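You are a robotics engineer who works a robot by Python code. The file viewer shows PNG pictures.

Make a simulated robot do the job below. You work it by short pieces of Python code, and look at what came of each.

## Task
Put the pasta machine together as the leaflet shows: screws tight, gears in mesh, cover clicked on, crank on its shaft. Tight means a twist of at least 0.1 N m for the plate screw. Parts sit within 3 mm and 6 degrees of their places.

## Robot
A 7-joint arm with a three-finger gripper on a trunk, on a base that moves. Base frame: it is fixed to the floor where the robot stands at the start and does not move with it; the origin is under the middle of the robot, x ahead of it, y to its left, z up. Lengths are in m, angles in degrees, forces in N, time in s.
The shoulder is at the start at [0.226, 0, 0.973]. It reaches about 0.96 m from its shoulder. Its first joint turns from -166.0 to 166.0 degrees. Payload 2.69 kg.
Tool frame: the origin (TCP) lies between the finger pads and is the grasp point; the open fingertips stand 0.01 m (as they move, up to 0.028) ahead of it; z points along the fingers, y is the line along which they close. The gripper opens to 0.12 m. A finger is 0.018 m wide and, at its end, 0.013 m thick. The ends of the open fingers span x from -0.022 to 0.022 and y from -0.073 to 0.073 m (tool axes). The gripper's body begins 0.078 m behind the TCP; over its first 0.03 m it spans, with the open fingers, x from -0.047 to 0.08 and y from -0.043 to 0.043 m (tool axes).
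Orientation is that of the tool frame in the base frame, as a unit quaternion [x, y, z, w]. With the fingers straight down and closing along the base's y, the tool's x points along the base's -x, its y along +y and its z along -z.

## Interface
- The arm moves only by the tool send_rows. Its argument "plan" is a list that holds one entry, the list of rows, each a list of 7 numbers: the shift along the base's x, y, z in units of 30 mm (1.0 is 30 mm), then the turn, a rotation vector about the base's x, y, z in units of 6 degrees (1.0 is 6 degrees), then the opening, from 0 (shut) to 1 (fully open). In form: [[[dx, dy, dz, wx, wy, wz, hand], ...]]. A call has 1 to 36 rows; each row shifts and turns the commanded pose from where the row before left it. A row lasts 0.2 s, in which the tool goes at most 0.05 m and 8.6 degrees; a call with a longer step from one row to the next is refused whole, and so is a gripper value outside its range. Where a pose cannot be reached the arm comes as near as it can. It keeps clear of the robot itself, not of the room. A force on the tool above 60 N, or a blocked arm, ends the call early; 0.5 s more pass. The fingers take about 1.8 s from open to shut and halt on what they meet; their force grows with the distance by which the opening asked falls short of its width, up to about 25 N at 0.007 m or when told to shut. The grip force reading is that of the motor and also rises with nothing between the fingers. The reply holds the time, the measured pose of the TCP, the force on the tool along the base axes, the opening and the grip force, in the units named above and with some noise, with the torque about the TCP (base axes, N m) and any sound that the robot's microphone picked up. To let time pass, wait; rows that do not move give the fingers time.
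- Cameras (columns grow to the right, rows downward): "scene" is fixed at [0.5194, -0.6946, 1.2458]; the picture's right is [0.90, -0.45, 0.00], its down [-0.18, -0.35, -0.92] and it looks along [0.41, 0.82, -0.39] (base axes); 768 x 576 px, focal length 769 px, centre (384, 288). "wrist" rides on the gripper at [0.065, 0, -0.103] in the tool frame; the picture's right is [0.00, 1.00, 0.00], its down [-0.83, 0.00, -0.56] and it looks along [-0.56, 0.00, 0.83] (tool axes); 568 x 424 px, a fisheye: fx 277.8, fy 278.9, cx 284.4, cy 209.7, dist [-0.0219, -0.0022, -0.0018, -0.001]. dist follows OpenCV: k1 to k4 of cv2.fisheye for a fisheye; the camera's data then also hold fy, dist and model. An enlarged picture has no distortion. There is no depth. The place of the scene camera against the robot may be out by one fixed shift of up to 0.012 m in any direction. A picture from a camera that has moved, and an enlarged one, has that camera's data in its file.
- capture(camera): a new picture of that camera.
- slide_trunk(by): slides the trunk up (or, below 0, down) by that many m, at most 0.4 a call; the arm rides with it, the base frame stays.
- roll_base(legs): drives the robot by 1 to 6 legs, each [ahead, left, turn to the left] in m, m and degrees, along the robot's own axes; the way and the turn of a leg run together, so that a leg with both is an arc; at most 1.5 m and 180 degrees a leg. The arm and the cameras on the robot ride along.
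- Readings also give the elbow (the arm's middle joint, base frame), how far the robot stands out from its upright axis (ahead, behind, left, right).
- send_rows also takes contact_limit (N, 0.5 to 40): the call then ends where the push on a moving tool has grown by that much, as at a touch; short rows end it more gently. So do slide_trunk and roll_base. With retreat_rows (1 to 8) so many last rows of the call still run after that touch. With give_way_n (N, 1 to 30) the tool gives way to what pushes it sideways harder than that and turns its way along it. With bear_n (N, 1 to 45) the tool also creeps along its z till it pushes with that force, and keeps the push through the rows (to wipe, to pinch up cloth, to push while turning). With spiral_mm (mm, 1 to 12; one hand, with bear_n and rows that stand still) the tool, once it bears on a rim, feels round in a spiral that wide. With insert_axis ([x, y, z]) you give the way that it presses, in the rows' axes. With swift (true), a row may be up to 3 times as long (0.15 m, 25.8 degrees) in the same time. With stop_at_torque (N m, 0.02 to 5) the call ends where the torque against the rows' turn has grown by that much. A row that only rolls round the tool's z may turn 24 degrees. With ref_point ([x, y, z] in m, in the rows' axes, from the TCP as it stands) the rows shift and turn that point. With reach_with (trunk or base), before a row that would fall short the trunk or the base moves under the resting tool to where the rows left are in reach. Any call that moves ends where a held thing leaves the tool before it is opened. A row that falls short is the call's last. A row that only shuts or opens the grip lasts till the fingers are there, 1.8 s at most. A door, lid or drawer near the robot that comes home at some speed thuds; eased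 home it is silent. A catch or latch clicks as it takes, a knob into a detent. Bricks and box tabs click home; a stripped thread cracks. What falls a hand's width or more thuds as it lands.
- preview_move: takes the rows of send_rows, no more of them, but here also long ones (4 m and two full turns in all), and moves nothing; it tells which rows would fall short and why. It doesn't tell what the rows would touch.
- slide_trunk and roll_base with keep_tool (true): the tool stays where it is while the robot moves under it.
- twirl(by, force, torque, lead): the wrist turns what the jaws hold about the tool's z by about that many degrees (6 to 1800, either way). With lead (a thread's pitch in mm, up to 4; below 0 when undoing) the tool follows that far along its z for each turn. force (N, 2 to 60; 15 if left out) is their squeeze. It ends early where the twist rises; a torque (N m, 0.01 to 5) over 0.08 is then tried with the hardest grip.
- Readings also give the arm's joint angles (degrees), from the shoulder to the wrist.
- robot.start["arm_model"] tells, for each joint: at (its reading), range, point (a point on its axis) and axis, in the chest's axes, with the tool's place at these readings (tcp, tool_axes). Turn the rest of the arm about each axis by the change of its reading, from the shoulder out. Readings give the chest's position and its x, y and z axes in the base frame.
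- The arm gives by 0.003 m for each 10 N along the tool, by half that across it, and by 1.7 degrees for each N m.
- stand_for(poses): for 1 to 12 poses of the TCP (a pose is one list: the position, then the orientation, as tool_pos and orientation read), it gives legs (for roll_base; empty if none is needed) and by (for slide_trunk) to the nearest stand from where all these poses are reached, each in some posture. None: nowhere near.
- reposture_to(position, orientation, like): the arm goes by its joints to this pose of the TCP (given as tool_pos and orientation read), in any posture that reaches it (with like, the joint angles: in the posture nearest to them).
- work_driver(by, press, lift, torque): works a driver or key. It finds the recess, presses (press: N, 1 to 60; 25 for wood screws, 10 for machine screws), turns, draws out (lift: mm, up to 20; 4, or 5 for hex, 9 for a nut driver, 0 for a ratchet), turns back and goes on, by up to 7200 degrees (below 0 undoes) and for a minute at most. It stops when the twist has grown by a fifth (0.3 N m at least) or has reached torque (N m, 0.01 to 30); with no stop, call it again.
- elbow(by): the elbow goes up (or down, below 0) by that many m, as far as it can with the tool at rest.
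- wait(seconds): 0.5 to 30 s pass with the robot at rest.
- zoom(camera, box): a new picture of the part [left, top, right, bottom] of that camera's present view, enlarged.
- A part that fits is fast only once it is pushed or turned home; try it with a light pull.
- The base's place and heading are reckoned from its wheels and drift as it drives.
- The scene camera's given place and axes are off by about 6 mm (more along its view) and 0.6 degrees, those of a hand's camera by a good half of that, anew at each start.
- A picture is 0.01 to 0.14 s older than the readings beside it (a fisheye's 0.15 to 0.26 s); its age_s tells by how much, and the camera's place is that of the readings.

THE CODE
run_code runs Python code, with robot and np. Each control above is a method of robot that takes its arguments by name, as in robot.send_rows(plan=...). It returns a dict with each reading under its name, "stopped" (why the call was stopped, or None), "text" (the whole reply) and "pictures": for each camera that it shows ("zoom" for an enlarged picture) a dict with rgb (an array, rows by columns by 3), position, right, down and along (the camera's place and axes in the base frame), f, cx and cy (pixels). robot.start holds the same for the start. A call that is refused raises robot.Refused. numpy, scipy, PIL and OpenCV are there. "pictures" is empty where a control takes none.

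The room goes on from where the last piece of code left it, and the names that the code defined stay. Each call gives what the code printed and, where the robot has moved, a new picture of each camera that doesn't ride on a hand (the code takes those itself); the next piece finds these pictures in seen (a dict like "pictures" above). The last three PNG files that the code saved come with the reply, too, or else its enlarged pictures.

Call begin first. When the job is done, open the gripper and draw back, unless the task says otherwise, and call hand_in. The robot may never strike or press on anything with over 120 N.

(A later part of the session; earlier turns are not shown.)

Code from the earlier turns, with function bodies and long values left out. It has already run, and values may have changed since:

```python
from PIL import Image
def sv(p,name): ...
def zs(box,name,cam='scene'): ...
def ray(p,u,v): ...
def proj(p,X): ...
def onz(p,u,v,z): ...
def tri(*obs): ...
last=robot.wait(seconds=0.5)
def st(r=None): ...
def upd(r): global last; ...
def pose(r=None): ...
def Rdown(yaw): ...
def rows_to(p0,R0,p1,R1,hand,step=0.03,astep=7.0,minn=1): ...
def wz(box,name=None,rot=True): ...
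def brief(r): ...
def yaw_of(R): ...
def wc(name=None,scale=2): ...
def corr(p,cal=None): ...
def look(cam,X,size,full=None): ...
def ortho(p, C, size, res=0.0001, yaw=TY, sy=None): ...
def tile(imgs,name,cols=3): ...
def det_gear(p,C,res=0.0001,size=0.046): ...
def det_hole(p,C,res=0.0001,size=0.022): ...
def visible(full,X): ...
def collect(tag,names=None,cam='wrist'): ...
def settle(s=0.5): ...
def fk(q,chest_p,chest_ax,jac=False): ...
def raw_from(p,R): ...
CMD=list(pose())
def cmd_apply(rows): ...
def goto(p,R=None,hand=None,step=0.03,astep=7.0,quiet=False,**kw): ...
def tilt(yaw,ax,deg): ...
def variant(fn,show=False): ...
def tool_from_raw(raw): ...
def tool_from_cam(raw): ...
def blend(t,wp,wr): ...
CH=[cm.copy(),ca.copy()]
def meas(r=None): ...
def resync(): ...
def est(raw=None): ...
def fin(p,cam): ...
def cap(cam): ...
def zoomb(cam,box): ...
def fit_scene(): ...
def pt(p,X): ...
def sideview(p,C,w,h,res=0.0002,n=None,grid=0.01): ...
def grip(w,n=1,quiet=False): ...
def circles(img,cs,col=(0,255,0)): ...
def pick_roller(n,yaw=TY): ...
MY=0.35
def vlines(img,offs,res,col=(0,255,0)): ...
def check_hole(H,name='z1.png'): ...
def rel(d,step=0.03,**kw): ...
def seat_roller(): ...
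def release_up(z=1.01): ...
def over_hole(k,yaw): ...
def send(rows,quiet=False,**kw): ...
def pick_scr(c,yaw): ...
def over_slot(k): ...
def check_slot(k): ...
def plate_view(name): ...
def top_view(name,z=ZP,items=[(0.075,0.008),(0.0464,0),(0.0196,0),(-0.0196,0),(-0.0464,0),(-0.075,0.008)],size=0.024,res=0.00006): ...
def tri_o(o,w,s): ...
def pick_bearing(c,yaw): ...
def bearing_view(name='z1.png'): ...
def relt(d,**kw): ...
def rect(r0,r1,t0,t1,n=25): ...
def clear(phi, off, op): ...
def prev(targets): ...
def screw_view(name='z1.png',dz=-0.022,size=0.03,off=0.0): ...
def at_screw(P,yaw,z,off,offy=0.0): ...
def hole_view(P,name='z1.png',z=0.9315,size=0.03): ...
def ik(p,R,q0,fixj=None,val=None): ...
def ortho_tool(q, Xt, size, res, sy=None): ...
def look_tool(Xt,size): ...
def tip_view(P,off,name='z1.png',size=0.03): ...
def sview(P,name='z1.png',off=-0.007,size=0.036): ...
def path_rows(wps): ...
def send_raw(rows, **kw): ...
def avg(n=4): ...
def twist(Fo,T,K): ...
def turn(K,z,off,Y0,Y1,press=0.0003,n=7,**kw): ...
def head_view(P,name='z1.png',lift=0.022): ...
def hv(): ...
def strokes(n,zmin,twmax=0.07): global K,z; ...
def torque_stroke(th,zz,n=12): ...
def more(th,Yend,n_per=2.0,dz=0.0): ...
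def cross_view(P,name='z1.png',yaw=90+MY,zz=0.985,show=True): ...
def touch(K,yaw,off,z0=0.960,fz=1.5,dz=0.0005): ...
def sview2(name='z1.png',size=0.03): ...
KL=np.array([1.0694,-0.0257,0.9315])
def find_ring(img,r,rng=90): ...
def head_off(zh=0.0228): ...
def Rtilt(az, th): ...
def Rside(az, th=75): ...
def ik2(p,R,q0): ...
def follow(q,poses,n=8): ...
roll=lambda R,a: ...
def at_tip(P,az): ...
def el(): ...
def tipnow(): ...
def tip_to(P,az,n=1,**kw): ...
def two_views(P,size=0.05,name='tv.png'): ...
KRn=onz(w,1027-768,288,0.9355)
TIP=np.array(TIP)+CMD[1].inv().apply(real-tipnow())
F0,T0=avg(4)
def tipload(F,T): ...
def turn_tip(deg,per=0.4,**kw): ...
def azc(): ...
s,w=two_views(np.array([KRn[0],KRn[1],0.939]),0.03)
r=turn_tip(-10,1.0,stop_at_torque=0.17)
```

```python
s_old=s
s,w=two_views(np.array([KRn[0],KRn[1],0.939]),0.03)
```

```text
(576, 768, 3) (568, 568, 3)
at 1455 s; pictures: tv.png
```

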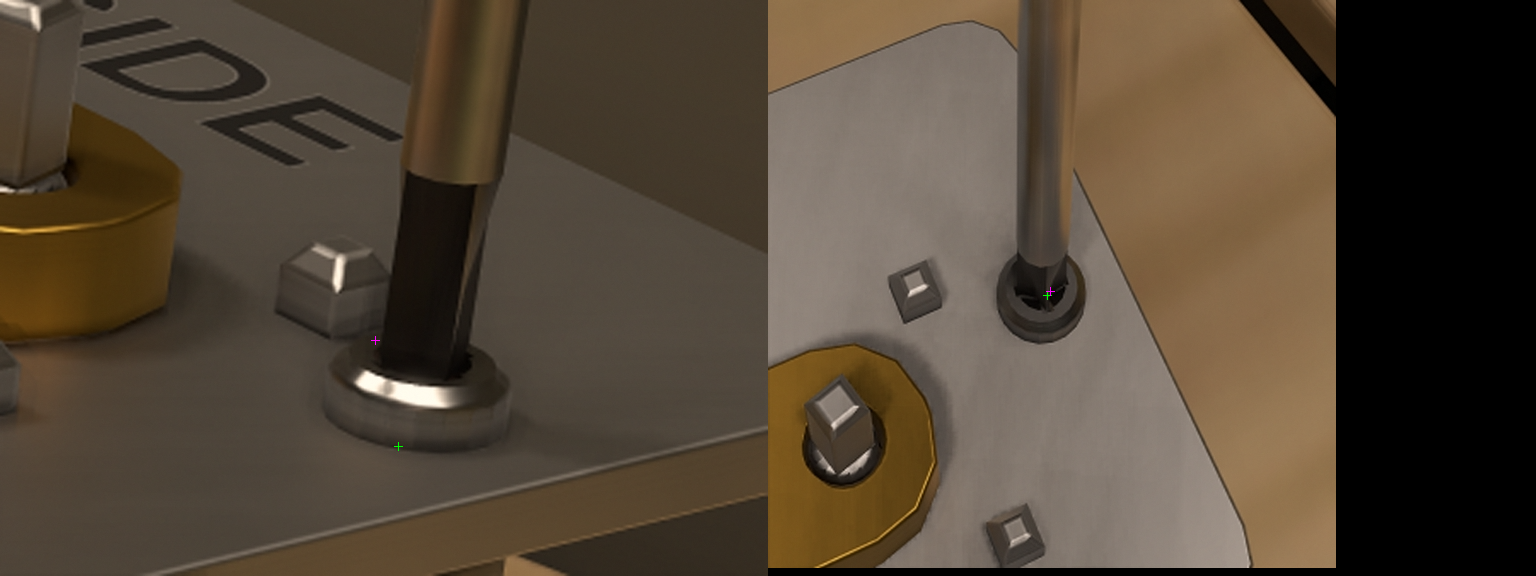

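```python
rel([0.001,0,-0.001],step=0.0007,quiet=True)
print(tipload(*avg(2)))
for i in range(3):
    r=turn_tip(-4,1.0,stop_at_torque=0.18)
    a=tipload(r['force'],r['torque'])
    if r['stopped']: resync()
    print('az %.1f'%azc(),r['stopped'],a,[tipload(*avg(1))[1] for k in range(4)],el())
    if r['stopped']: break
```

```text
(array([-0.93,  0.  ,  7.72]), 0.072)
az -28.1 None (array([ 0.38, -0.54,  7.48]), 0.215) [0.07, 0.067, 0.083, 0.152] (array([0.602 , 0.1993, 1.1029]), [-22.7, 103.0, 84.4, 81.6, -54.2, -30.4, 130.7])
az -32.1 None (array([ 0.09, -1.68,  7.78]), 0.235) [0.097, 0.132, 0.156, 0.132] (array([0.5978, 0.1989, 1.1155]), [-23.4, 104.3, 86.2, 79.7, -65.1, -24.9, 140.5])
az -36.1 None (array([-2.3 , -0.34,  7.28]), 0.22) [0.08, 0.109, 0.082, 0.039] (array([0.5956, 0.2046, 1.1104]), [-23.8, 104.5, 86.9, 77.5, -78.6, -21.3, 154.1])
at 1468 s; pictures: scene
```

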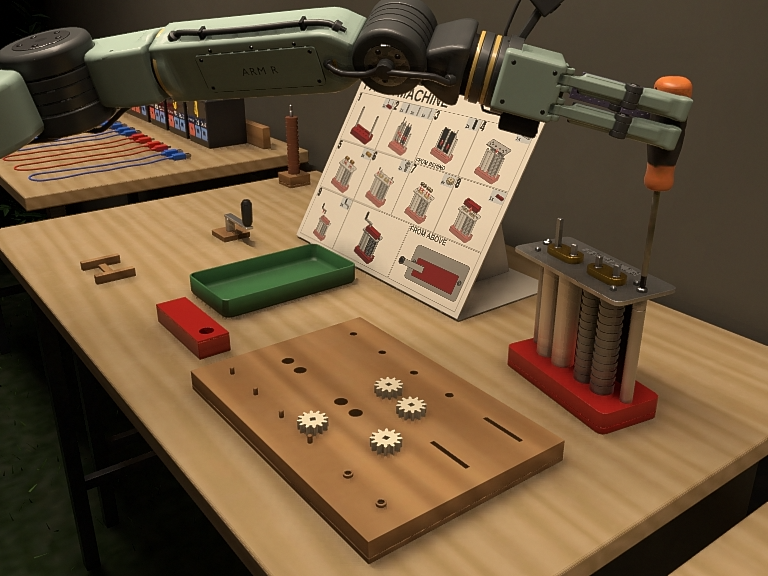

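```python
turn_tip(1.5,0.5)
rel([0,0,0.008],step=0.002,quiet=True)
Fb,Tb=avg(6); print('free',Fb,Tb,'was',F0,T0)
rel([0,0,0.02],step=0.01,quiet=True); resync()
print(tipnow(),el())
s,w=two_views(np.array([KRn[0],KRn[1],0.939]),0.03)
im,back=ortho(w,np.array([KRn[0],KRn[1],0.9355]),0.02,0.00004,yaw=MY); Image.fromarray(im).save('o.png')
```

```text
free [-0.005  -0.0233 -0.8933] [ 0.0083  0.015  -0.0183] was [-0.1875 -0.1125 -0.875 ] [-0.0125 -0.015  -0.01  ]
[ 1.0719 -0.1738  0.9546] (array([0.595 , 0.1972, 1.1302]), [-23.3, 107.4, 86.6, 76.8, -78.8, -23.1, 152.0])
(576, 768, 3) (568, 568, 3)
at 1475 s; pictures: scene, tv.png, o.png
```

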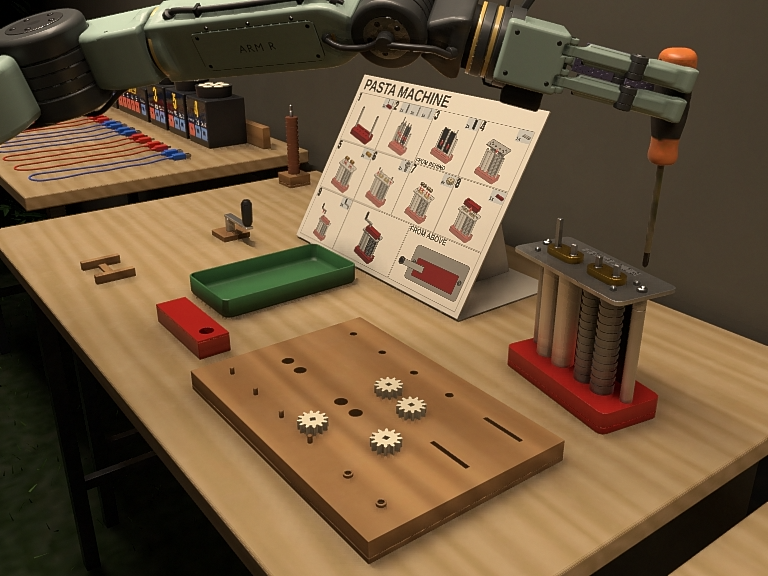

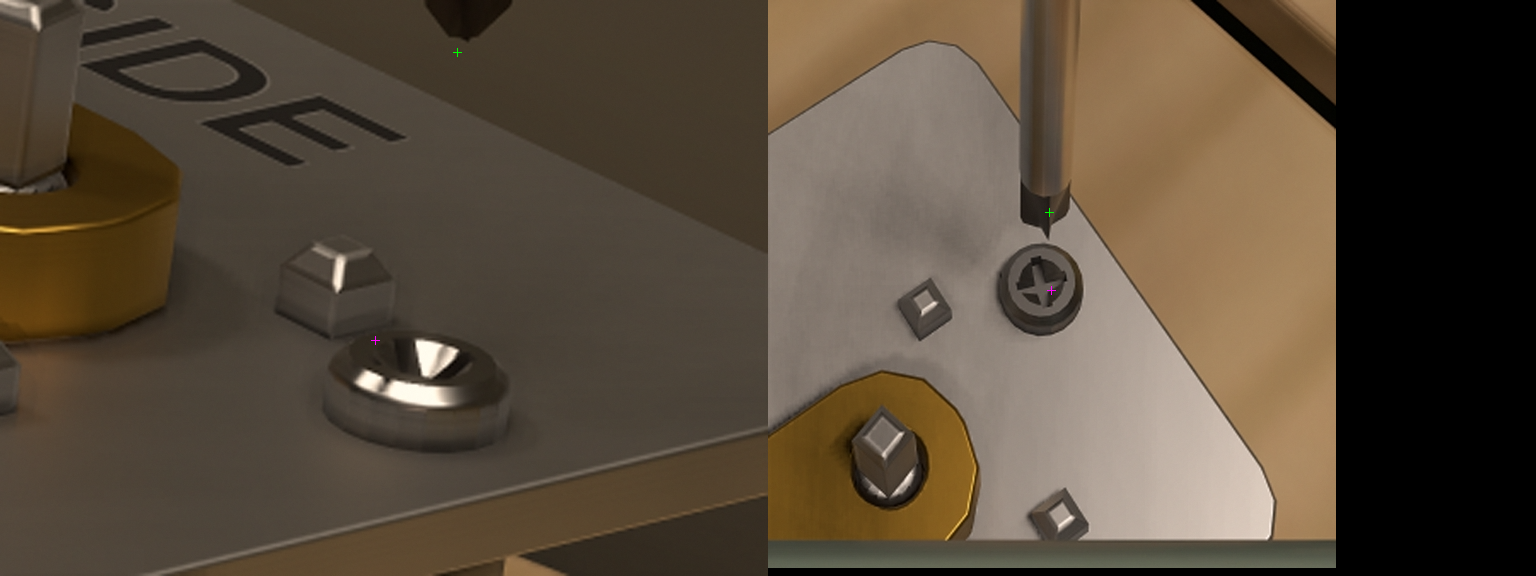

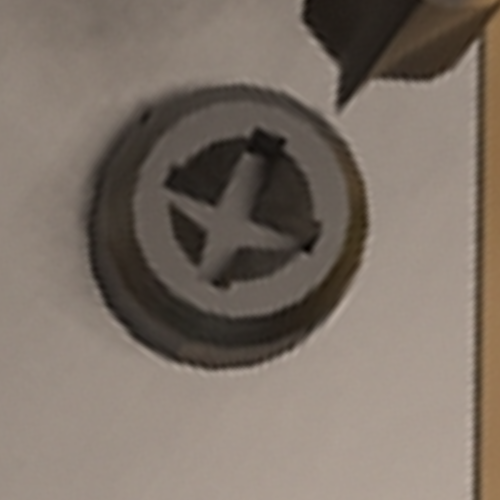

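```python
KLn=np.array([KL[0]-0.0005,KL[1]+0.003,0.9355])
for P,az in (([1.072,-0.174,0.995],-30),([1.072,-0.13,0.995],-15),([1.072,-0.07,0.995],-4),([KLn[0],KLn[1],0.995],6),([KLn[0],KLn[1],0.946],6)):
    r=tip_to(P,az,step=0.02); print(az,el(),r['stopped'],r['force'])
    if r['stopped'] or 'lean' in r['text'] or last['elbow'][2]<1.0: break
settle()
s,w=two_views(np.array([KLn[0],KLn[1],0.941]),0.03)
```

```text
-30 (array([0.5914, 0.1812, 1.1571]), [-21.5, 111.5, 85.4, 74.9, -74.9, -28.7, 144.4]) None [0.6, 0.3, -1.9]
-15 (array([0.5927, 0.1929, 1.1369]), [-22.2, 108.4, 80.0, 80.6, -50.8, -45.2, 123.2]) None [-0.4, 0.5, -0.9]
-4 (array([0.5816, 0.2053, 1.1438]), [-25.0, 109.3, 80.2, 83.2, -45.3, -53.9, 115.6]) None [-0.2, 0.0, -0.8]
6 (array([0.585 , 0.2098, 1.1384]), [-25.8, 107.5, 78.3, 84.4, -39.5, -64.0, 112.0]) None [-0.5, 0.6, -1.0]
6 (array([0.5887, 0.2248, 1.1132]), [-26.8, 103.6, 80.9, 88.3, -34.1, -63.8, 107.8]) None [-0.4, -0.7, -0.8]
(576, 768, 3) (568, 568, 3)
at 1481 s; pictures: scene, tv.png
```

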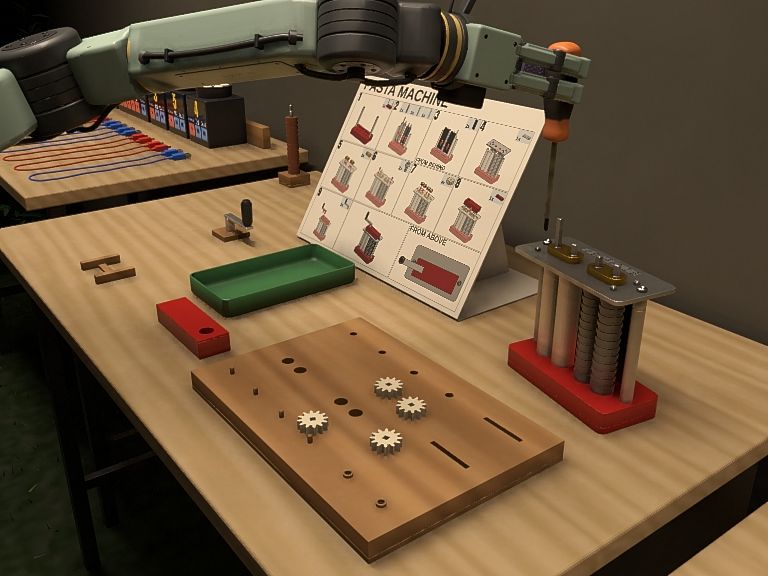

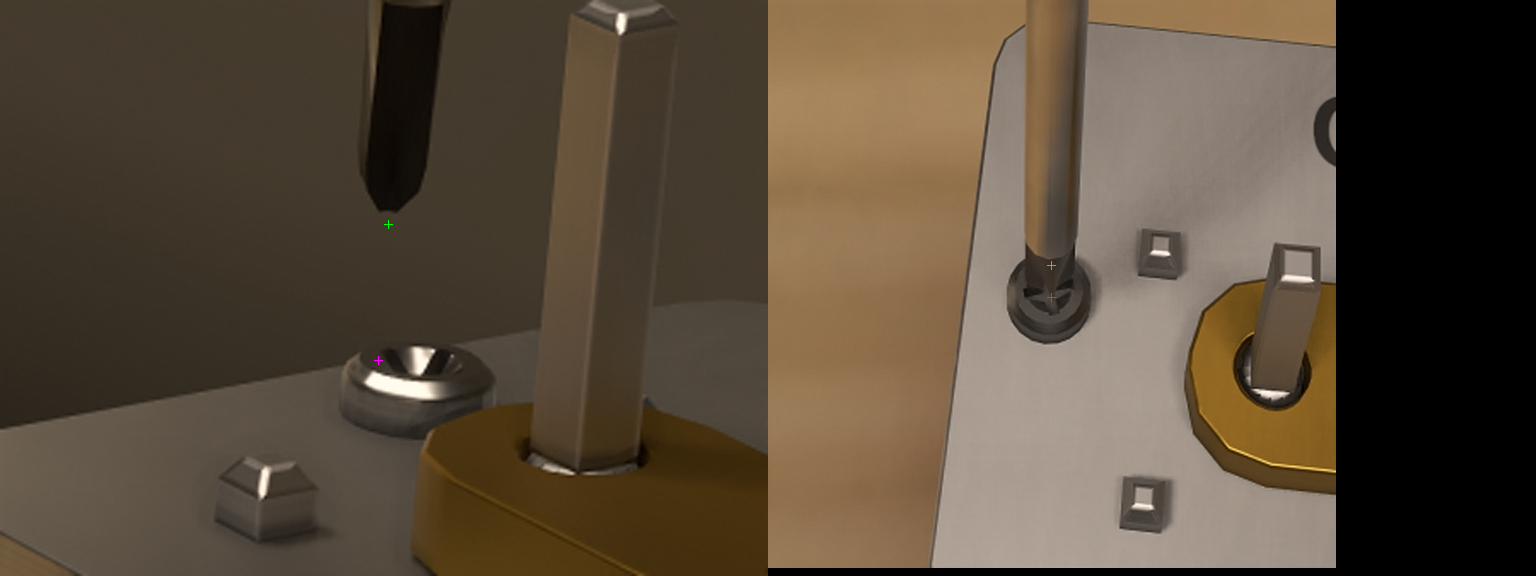

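```python
Xt,e1=tri((s,388,213),(w,1050-768,289)); Xs,e2=tri((s,421,362),(w,1049-768,295))
print(Xt,e1,Xs,e2,(Xt-Xs)*1000, tipnow())
KLn=onz(w,1049-768,295,0.9355); print(KLn)
real=KLn+(Xt-Xs)
TIP=np.array(TIP)+CMD[1].inv().apply(real-tipnow()); print(TIP, tipnow())
r=tip_to([KLn[0],KLn[1],0.945],6,step=0.003); 
r=tip_to([KLn[0],KLn[1],0.9385],6,step=0.002,contact_limit=3); brief(r); print(el())
settle()
s,w=two_views(np.array([KLn[0],KLn[1],0.939]),0.03)
```

```text
[ 1.0667 -0.0234  0.9469] [1.16, 1.16] [ 1.0707 -0.0231  0.9349] [1.41, 1.41] [-4.0225 -0.2437 12.0339] [ 1.0689 -0.0226  0.9458]
[ 1.0692 -0.0224  0.9355]
[-0.164  -0.      0.0547] [ 1.0652 -0.0226  0.9475]
t 1482.6 pos [ 1.0553 -0.0246  1.1114] yaw -174.0 F [0.4, -0.5, -1.9] T [0.04, 0.02, 0.03] w 0.033 ff 25.2 | stops so far: 1
(array([0.588 , 0.2141, 1.1045]), [-26.5, 102.8, 81.5, 87.9, -33.1, -63.4, 107.4])
(576, 768, 3) (568, 568, 3)
at 1483 s; pictures: scene, tv.png
```

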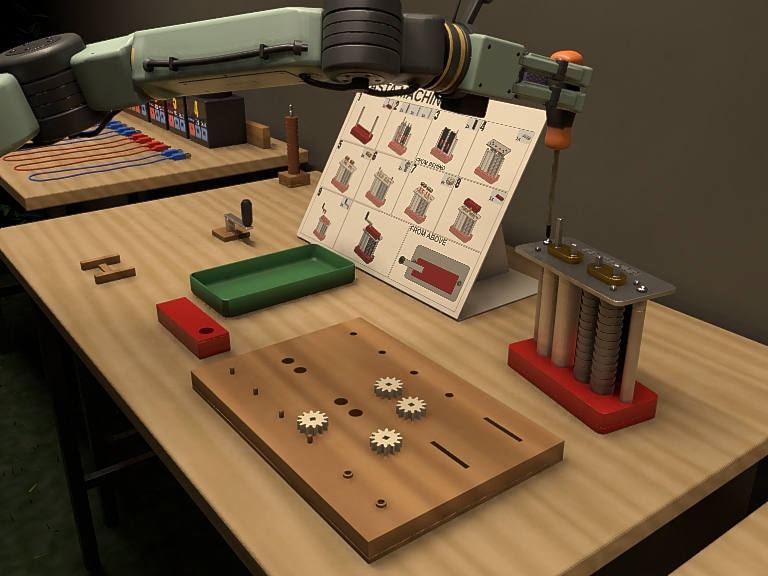

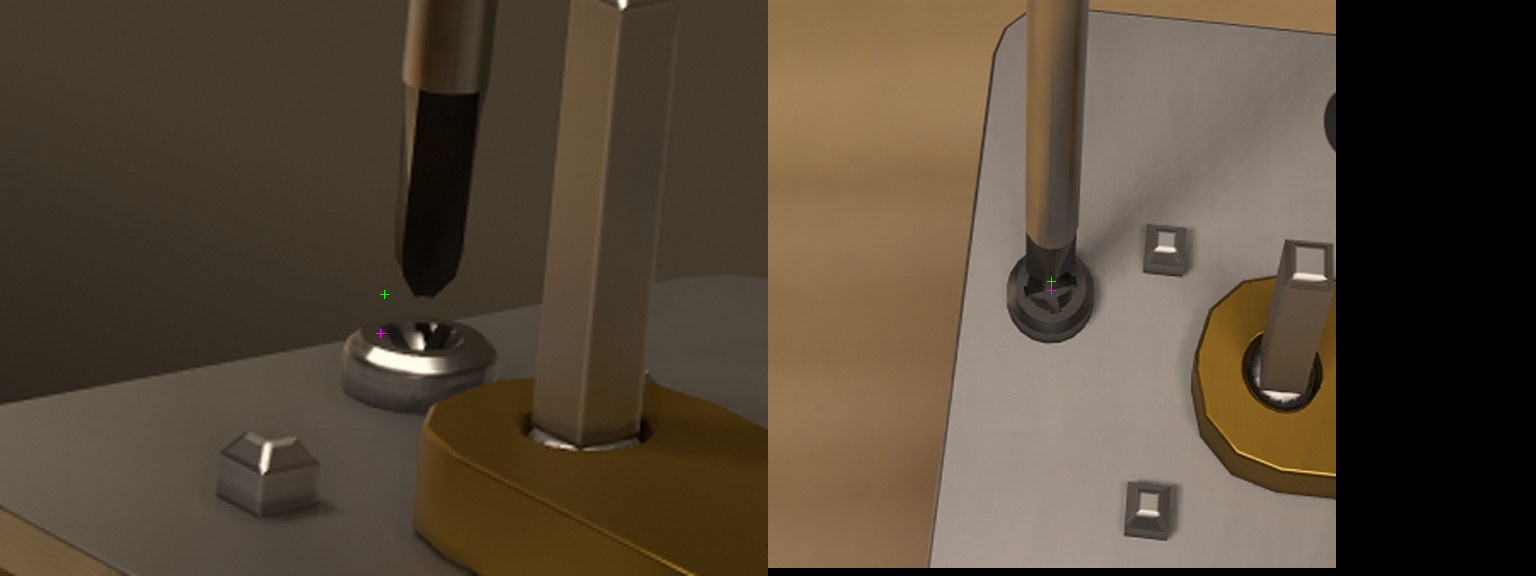

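```python
F0,T0=avg(6); print('free',F0,T0)
r=rel([0,0,-0.009],step=0.001,contact_limit=3); print(tipnow(), meas()[0]+meas()[1].apply(TIP))
print(tipload(*avg(2)))
s,w=two_views(np.array([KLn[0],KLn[1],0.939]),0.03)
```

```text
free [ 0.0717  0.     -0.945 ] [ 0.0033 -0.0033 -0.    ]
t 1488.8 pos [ 1.054  -0.0233  1.1054] yaw -174.0 F [0.4, 0.0, 1.4] T [0.01, -0.05, 0.01] w 0.033 ff 24.7 | stops so far: 1 ; stopped in row 9: the force on the tool changed by as much as was asked; the commanded pose now lies on the row's line, as far along as the tool got
[ 1.0692 -0.0224  0.9315] [ 1.0691 -0.022   0.9314]
(array([0.11, 0.06, 1.24]), 0.004)
(576, 768, 3) (568, 568, 3)
at 1490 s; pictures: scene, tv.png
```

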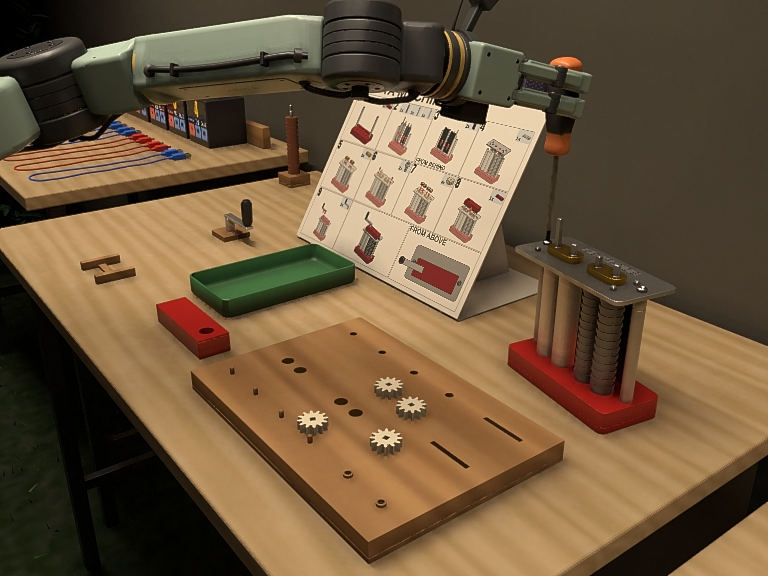

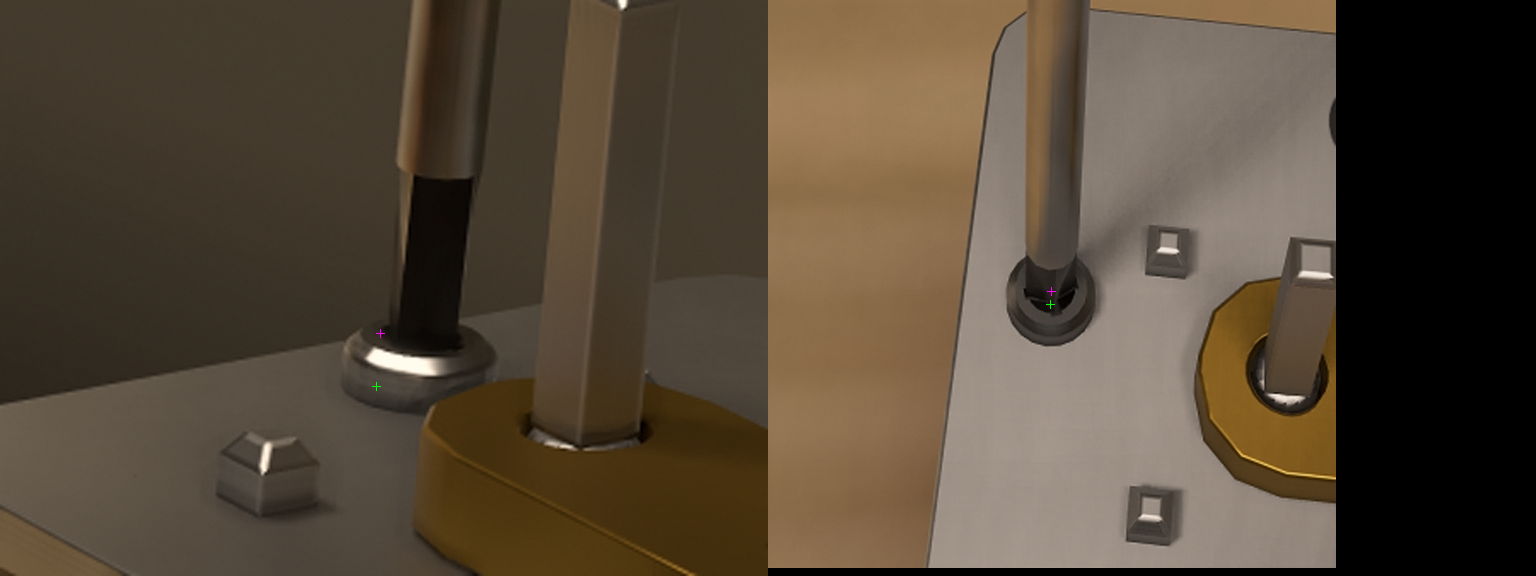

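```python
rel([0.0003,0,-0.0032],step=0.0007,quiet=True)
print(tipload(*avg(2)))
hist=[]
for i in range(9):
    r=turn_tip(-4,1.0,stop_at_torque=0.22)
    a=tipload(r['force'],r['torque']); hist.append(a[1])
    if r['stopped']: resync()
    print('az %.1f'%azc(),r['stopped'],a,el())
    if r['stopped'] or (len(hist)>1 and min(hist[-2:])>0.2) or last['elbow'][2]<1.0: break
s,w=two_views(np.array([KLn[0],KLn[1],0.939]),0.03)
```

```text
(array([-0.49, -0.34,  6.46]), 0.019)
az 2.0 None (array([-0.38, -0.39,  6.54]), 0.005) (array([0.587 , 0.2301, 1.0993]), [-28.6, 101.6, 81.3, 89.2, -33.5, -59.0, 109.3])
az -2.0 None (array([-0.96,  0.4 ,  6.44]), 0.035) (array([0.5772, 0.2405, 1.0972]), [-30.4, 101.1, 80.7, 89.8, -35.2, -54.6, 112.0])
az -6.0 None (array([-0.74,  0.26,  5.94]), 0.057) (array([0.5702, 0.2508, 1.0953]), [-32.2, 100.8, 80.4, 90.0, -37.8, -49.6, 115.5])
az -10.0 None (array([-0.56,  1.35,  6.64]), 0.072) (array([0.5665, 0.2603, 1.0939]), [-33.8, 100.6, 80.3, 89.6, -41.5, -44.5, 119.7])
az -14.0 None (array([-1.2 ,  0.27,  6.04]), 0.1) (array([0.5591, 0.267 , 1.0942]), [-35.3, 100.7, 80.5, 89.0, -45.8, -39.5, 124.3])
az -18.0 None (array([-0.89,  0.5 ,  6.64]), 0.107) (array([0.5551, 0.2722, 1.0951]), [-36.4, 101.3, 81.3, 87.8, -52.0, -34.2, 130.2])
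az -22.0 None (array([-1.11,  0.88,  6.64]), 0.054) (array([0.5506, 0.2726, 1.1047]), [-37.4, 102.3, 82.5, 86.2, -60.1, -29.0, 137.6])
az -26.0 None (array([-0.6 ,  0.35,  5.54]), 0.089) (array([0.5492, 0.2747, 1.1078]), [-37.9, 103.5, 84.2, 83.9, -72.9, -24.0, 149.4])
az -30.0 None (array([-1.27,  0.52,  6.14]), 0.163) (array([0.5499, 0.2735, 1.1008]), [-38.1, 102.1, 83.2, 81.7, -86.2, -22.7, 165.0])
(576, 768, 3) (568, 568, 3)
at 1502 s; pictures: scene, tv.png
```

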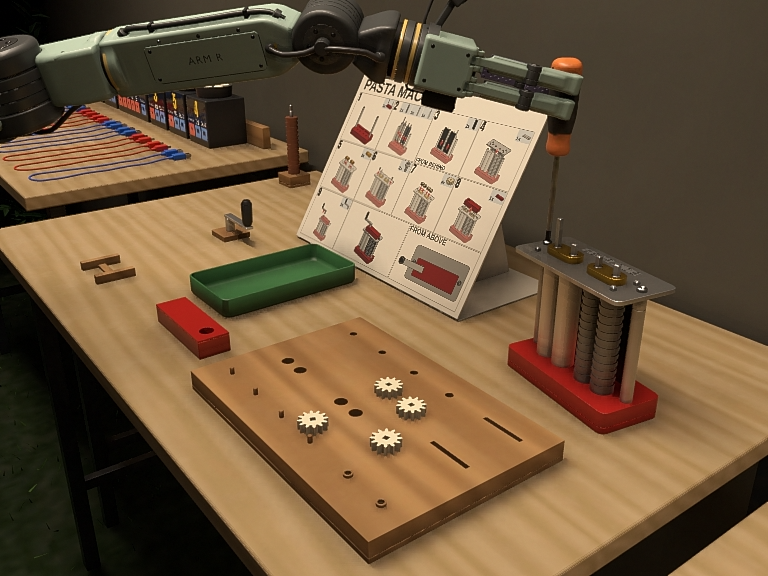

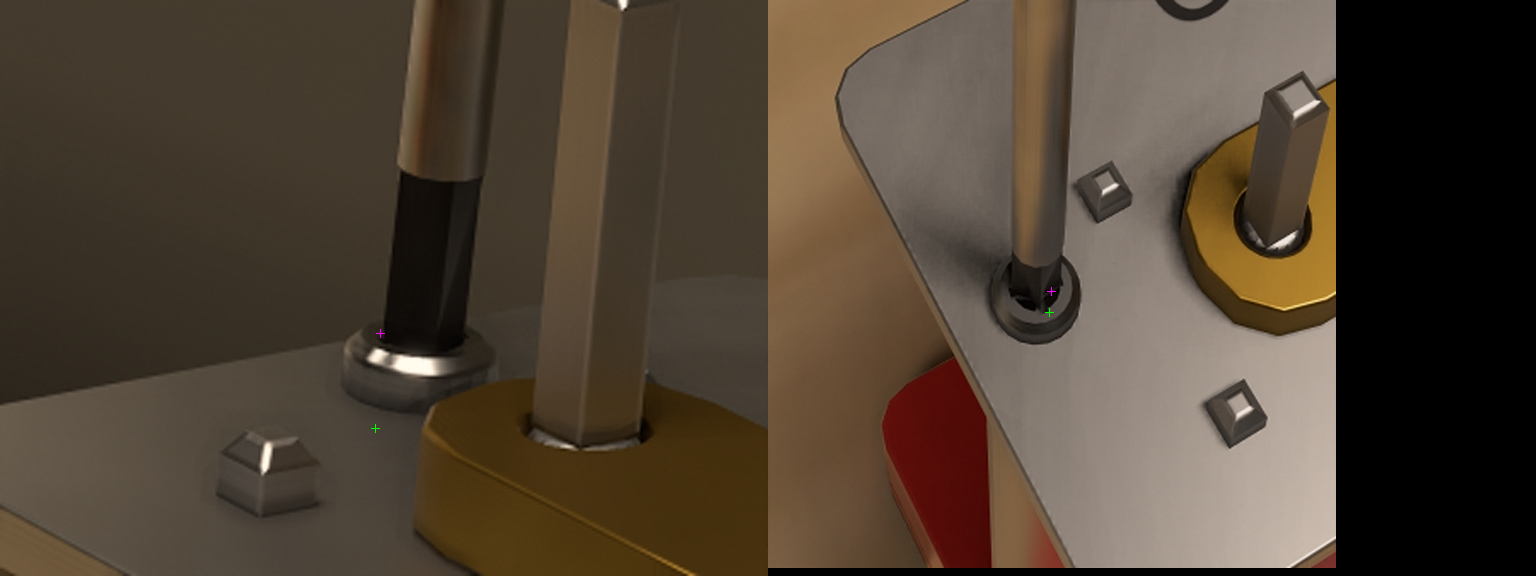

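```python
turn_tip(3,1.0)
rel([0,0,0.008],step=0.002,quiet=True)
rel([0,0,0.02],step=0.01,quiet=True); resync()
print(tipnow(),azc(),el())
w=look('wrist',np.array([KLn[0],KLn[1],0.936]),0.03)
im,back=ortho(w,np.array([KLn[0],KLn[1],0.9355]),0.02,0.00004,yaw=MY); Image.fromarray(im).save('o.png')
for P,az in (([1.069,-0.022,1.0],-20),([1.0,-0.035,1.0],-22),([0.93,-0.045,1.0],-23),([0.857,-0.058,1.0],-23)):
    r=tip_to(P,az,step=0.02); print(az,el(),r['stopped'],r['force'])
    if r['stopped'] or 'lean' in r['text'] or last['elbow'][2]<1.03: break
```

```text
[ 1.0712 -0.0224  0.9561] -27.040101326558567 (array([0.5484, 0.271 , 1.1251]), [-37.5, 105.8, 83.5, 81.3, -82.5, -24.0, 157.5])
-20 (array([0.548 , 0.2596, 1.1486]), [-36.0, 109.8, 80.9, 81.5, -70.6, -31.7, 141.3]) None [0.5, 0.2, -1.4]
-22 (array([0.5166, 0.2936, 1.1381]), [-43.8, 107.6, 74.1, 97.0, -64.2, -37.3, 134.0]) None [0.4, 0.2, 0.1]
-23 (array([0.4856, 0.3215, 1.1399]), [-50.8, 107.1, 69.2, 110.7, -60.8, -42.0, 126.5]) None [-0.2, 0.1, -0.2]
-23 (array([0.4544, 0.3365, 1.1439]), [-56.7, 107.3, 63.3, 123.2, -60.5, -47.8, 119.9]) None [0.1, 0.3, 0.0]
at 1510 s; pictures: scene, o.png
```

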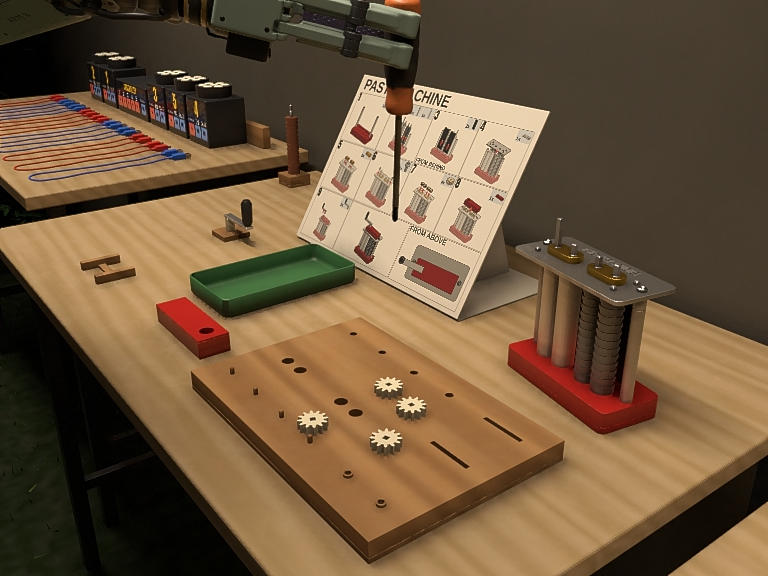

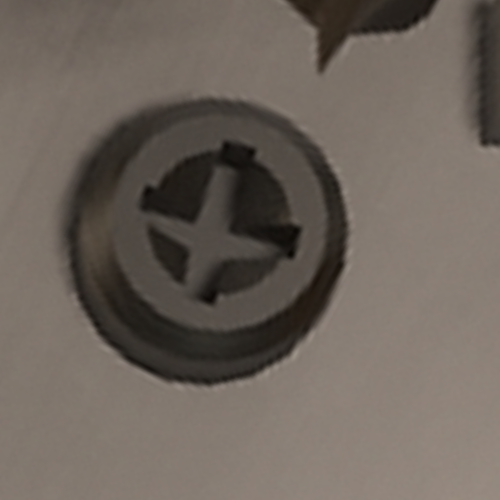

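```python
r=upd(robot.roll_base(legs=[[0.215,0,0]])); print(r['text']); resync()
CH[0]=np.array(last['chest position']); CH[1]=np.array(last['chest axes'])
print(tipnow(),azc())
r=tip_to([1.0695,-0.024,0.995],-22,step=0.01)
r=tip_to([1.0695,-0.024,0.950],-22,step=0.01); print(el())
settle()
s,w=two_views(np.array([1.0695,-0.024,0.942]),0.03)
```

```text
time_s: 1512.3
tool_pos: [1.0544, -0.0148, 1.1735]
orientation: [0.771, -0.157, 0.604, 0.122]
force: [-0.7, 0.3, -0.7]
torque: [0.0, 0.01, -0.01]
grip_width: 0.033
finger_force: 24.9
joint angles: [-56.6, 107.2, 63.4, 123.2, -60.1, -47.8, 119.8]
elbow: [0.6631, 0.3723, 1.1398]
trunk travel left (down, up): [-0.598, 0.015]
robot x, y, heading: [0.2767, 0.036, 9.8]
stands out: [0.8, 0.306, 0.329, 0.306]
chest position: [0.3996, 0.0618, 1.0218]
chest axes: [[0.9857, 0.1683, -0.0003], [-0.1683, 0.9857, 0.0], [0.0003, 0.0, 1.0]]
stops so far: 1
[ 1.0676 -0.0191  1.0017] -22.95106738080909
(array([0.6777, 0.3803, 1.1108]), [-55.3, 102.6, 68.9, 127.8, -49.2, -49.8, 113.9])
(576, 768, 3) (568, 568, 3)
at 1515 s; pictures: scene, tv.png
```

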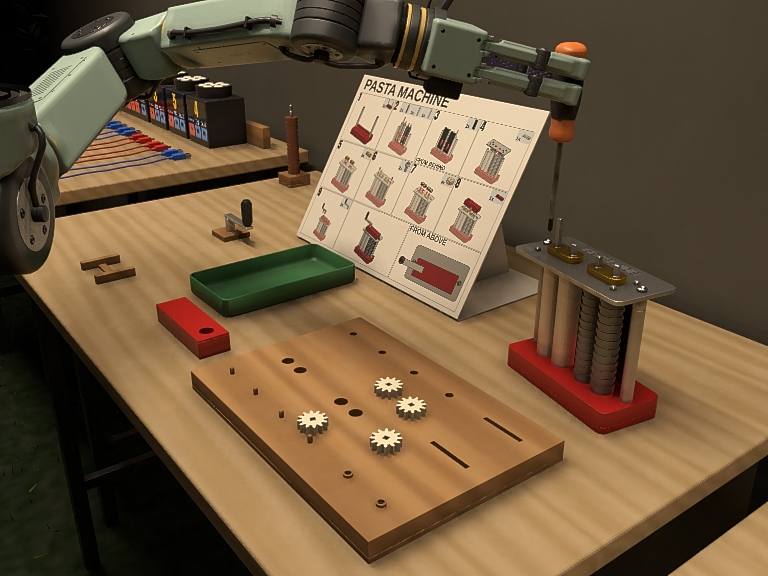

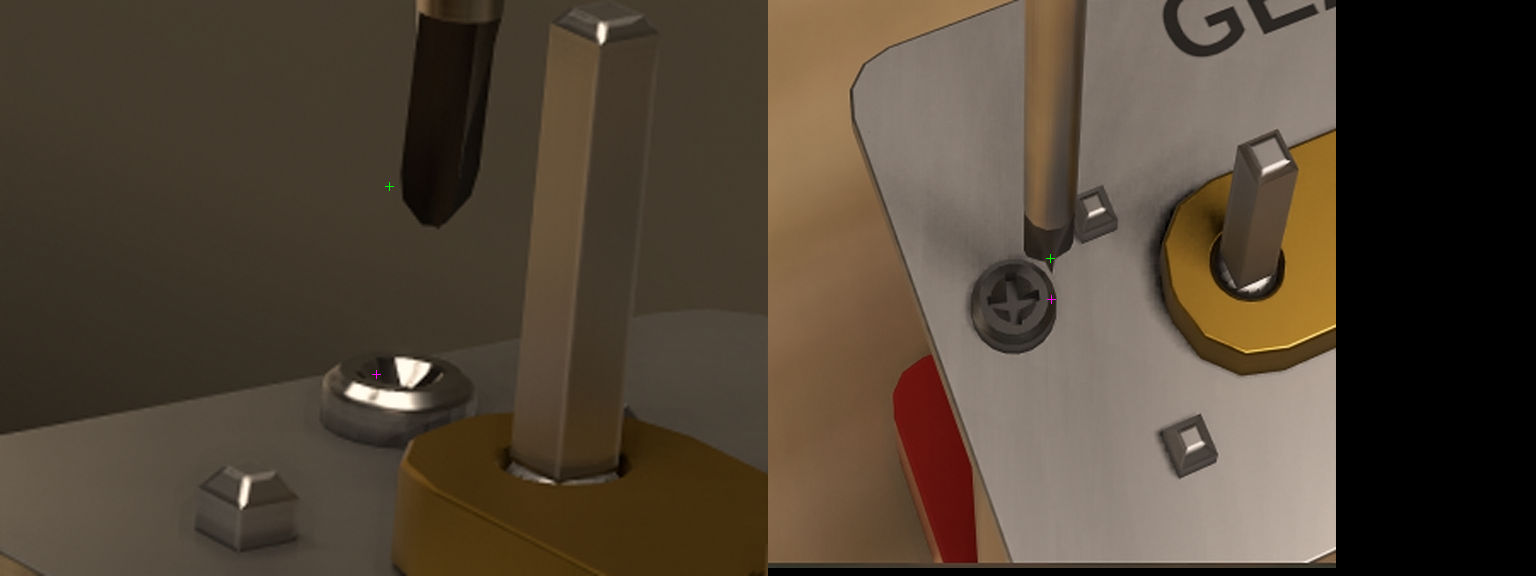

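```python
Xt,e1=tri((s,432,227),(w,1048-768,259)); Xs,e2=tri((s,401,371),(w,1014-768,299))
print(Xt,e1,Xs,e2,(Xt-Xs)*1000, tipnow())
KLn=onz(w,1014-768,299,0.9355); print(KLn)
real=KLn+(Xt-Xs)
TIP=np.array(TIP)+CMD[1].inv().apply(real-tipnow()); print(TIP, tipnow())
r=tip_to([KLn[0],KLn[1],0.945],-22,step=0.003); 
r=tip_to([KLn[0],KLn[1],0.9385],-22,step=0.002,contact_limit=3); brief(r); print(el())
settle()
s,w=two_views(np.array([KLn[0],KLn[1],0.939]),0.03)
```

```text
[ 1.0716 -0.0245  0.9461] [1.06, 1.06] [ 1.073  -0.0206  0.9337] [1.21, 1.21] [-1.3908 -3.9624 12.408 ] [ 1.0694 -0.0238  0.9497]
[ 1.0713 -0.0197  0.9355]
[-0.1656 -0.0004  0.0556] [ 1.0699 -0.0237  0.9479]
t 1516.7 pos [ 1.0592 -0.0161  1.113 ] yaw 158.0 F [0.7, 0.5, -2.1] T [-0.03, -0.02, 0.03] w 0.033 ff 24.9 | stops so far: 1
(array([0.672 , 0.3814, 1.1049]), [-55.7, 101.5, 69.8, 128.1, -48.0, -49.2, 114.1])
(576, 768, 3) (568, 568, 3)
at 1517 s; pictures: scene, tv.png
```

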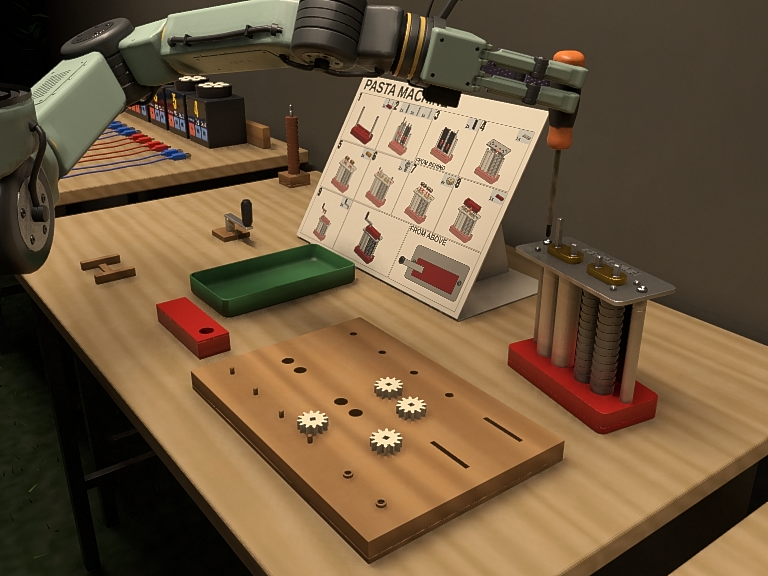

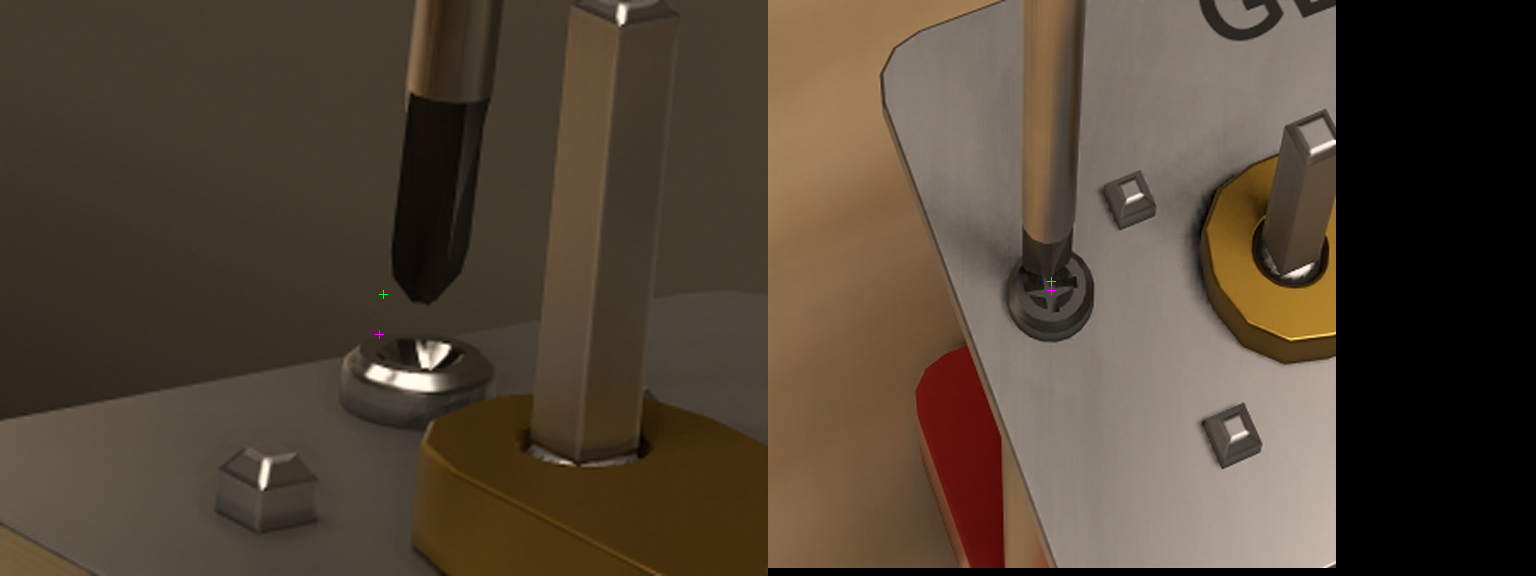

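```python
rel([0,-0.0003,0],quiet=True)
F0,T0=avg(6); print('free',F0,T0)
r=rel([0,0,-0.009],step=0.001,contact_limit=3); zt=(meas()[0]+meas()[1].apply(TIP))[2]; print(tipnow(), zt)
if zt<0.9335:
    a=tipload(*avg(2)); print(a)
    rel([0.0003,0,-0.00045*(7.5-a[0][2])],step=0.0007,quiet=True)
    print(tipload(*avg(2)))
    hist=[]
    for i in range(9):
        r=turn_tip(-3,1.0,stop_at_torque=0.24)
        a=tipload(r['force'],r['torque']); hist.append(a[1])
        if r['stopped']: resync()
        print('az %.1f'%azc(),r['stopped'],a,el())
        if r['stopped'] or (len(hist)>1 and min(hist[-2:])>0.21) or last['elbow'][2]<1.03 or last['joint angles'][6]>158: break
s,w=two_views(np.array([KLn[0],KLn[1],0.939]),0.03)
```

```text
free [ 0.0217  0.095  -0.6883] [0.   0.02 0.  ]
t 1523.1 pos [ 1.0577 -0.0141  1.1058] yaw 158.0 F [-0.3, 0.3, 0.5] T [-0.03, -0.05, 0.01] w 0.033 ff 25.0 | stops so far: 1 ; stopped in row 9: the force on the tool changed by as much as was asked; the commanded pose now lies on the row's line, as far along as the tool got
[ 1.0713 -0.02    0.9317] 0.9317314163120987
(array([0.35, 0.12, 0.99]), 0.002)
(array([-0.35,  0.42,  7.32]), -0.004)
az -25.0 None (array([-1.27,  0.43,  7.49]), -0.038) (array([0.6671, 0.3849, 1.0952]), [-57.1, 100.1, 70.9, 128.1, -48.7, -44.8, 116.8])
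az -28.0 None (array([-0.29,  0.49,  8.39]), 0.045) (array([0.6634, 0.3907, 1.0992]), [-58.5, 100.3, 71.4, 127.1, -51.9, -40.0, 120.8])
az -31.0 None (array([-0.39, -0.06,  6.89]), 0.124) (array([0.655 , 0.3931, 1.1003]), [-59.6, 100.8, 72.0, 126.1, -55.4, -35.7, 124.5])
az -34.0 None (array([-0.19, -0.41,  7.49]), 0.126) (array([0.6457, 0.3963, 1.1044]), [-60.7, 102.0, 73.0, 124.7, -60.3, -30.8, 129.3])
az -37.0 None (array([-0.15, -0.09,  6.39]), 0.162) (array([0.6397, 0.3973, 1.1182]), [-62.0, 103.8, 74.5, 123.1, -66.9, -25.2, 135.5])
az -40.0 None (array([0.17, 0.88, 6.99]), 0.178) (array([0.6344, 0.3944, 1.1347]), [-62.9, 106.9, 76.5, 121.2, -76.5, -19.5, 143.9])
az -43.0 None (array([-0.47,  0.71,  6.59]), 0.177) (array([0.6295, 0.3914, 1.1389]), [-63.6, 108.5, 78.1, 119.5, -91.3, -15.1, 158.7])
(576, 768, 3) (568, 568, 3)
at 1533 s; pictures: scene, tv.png
```

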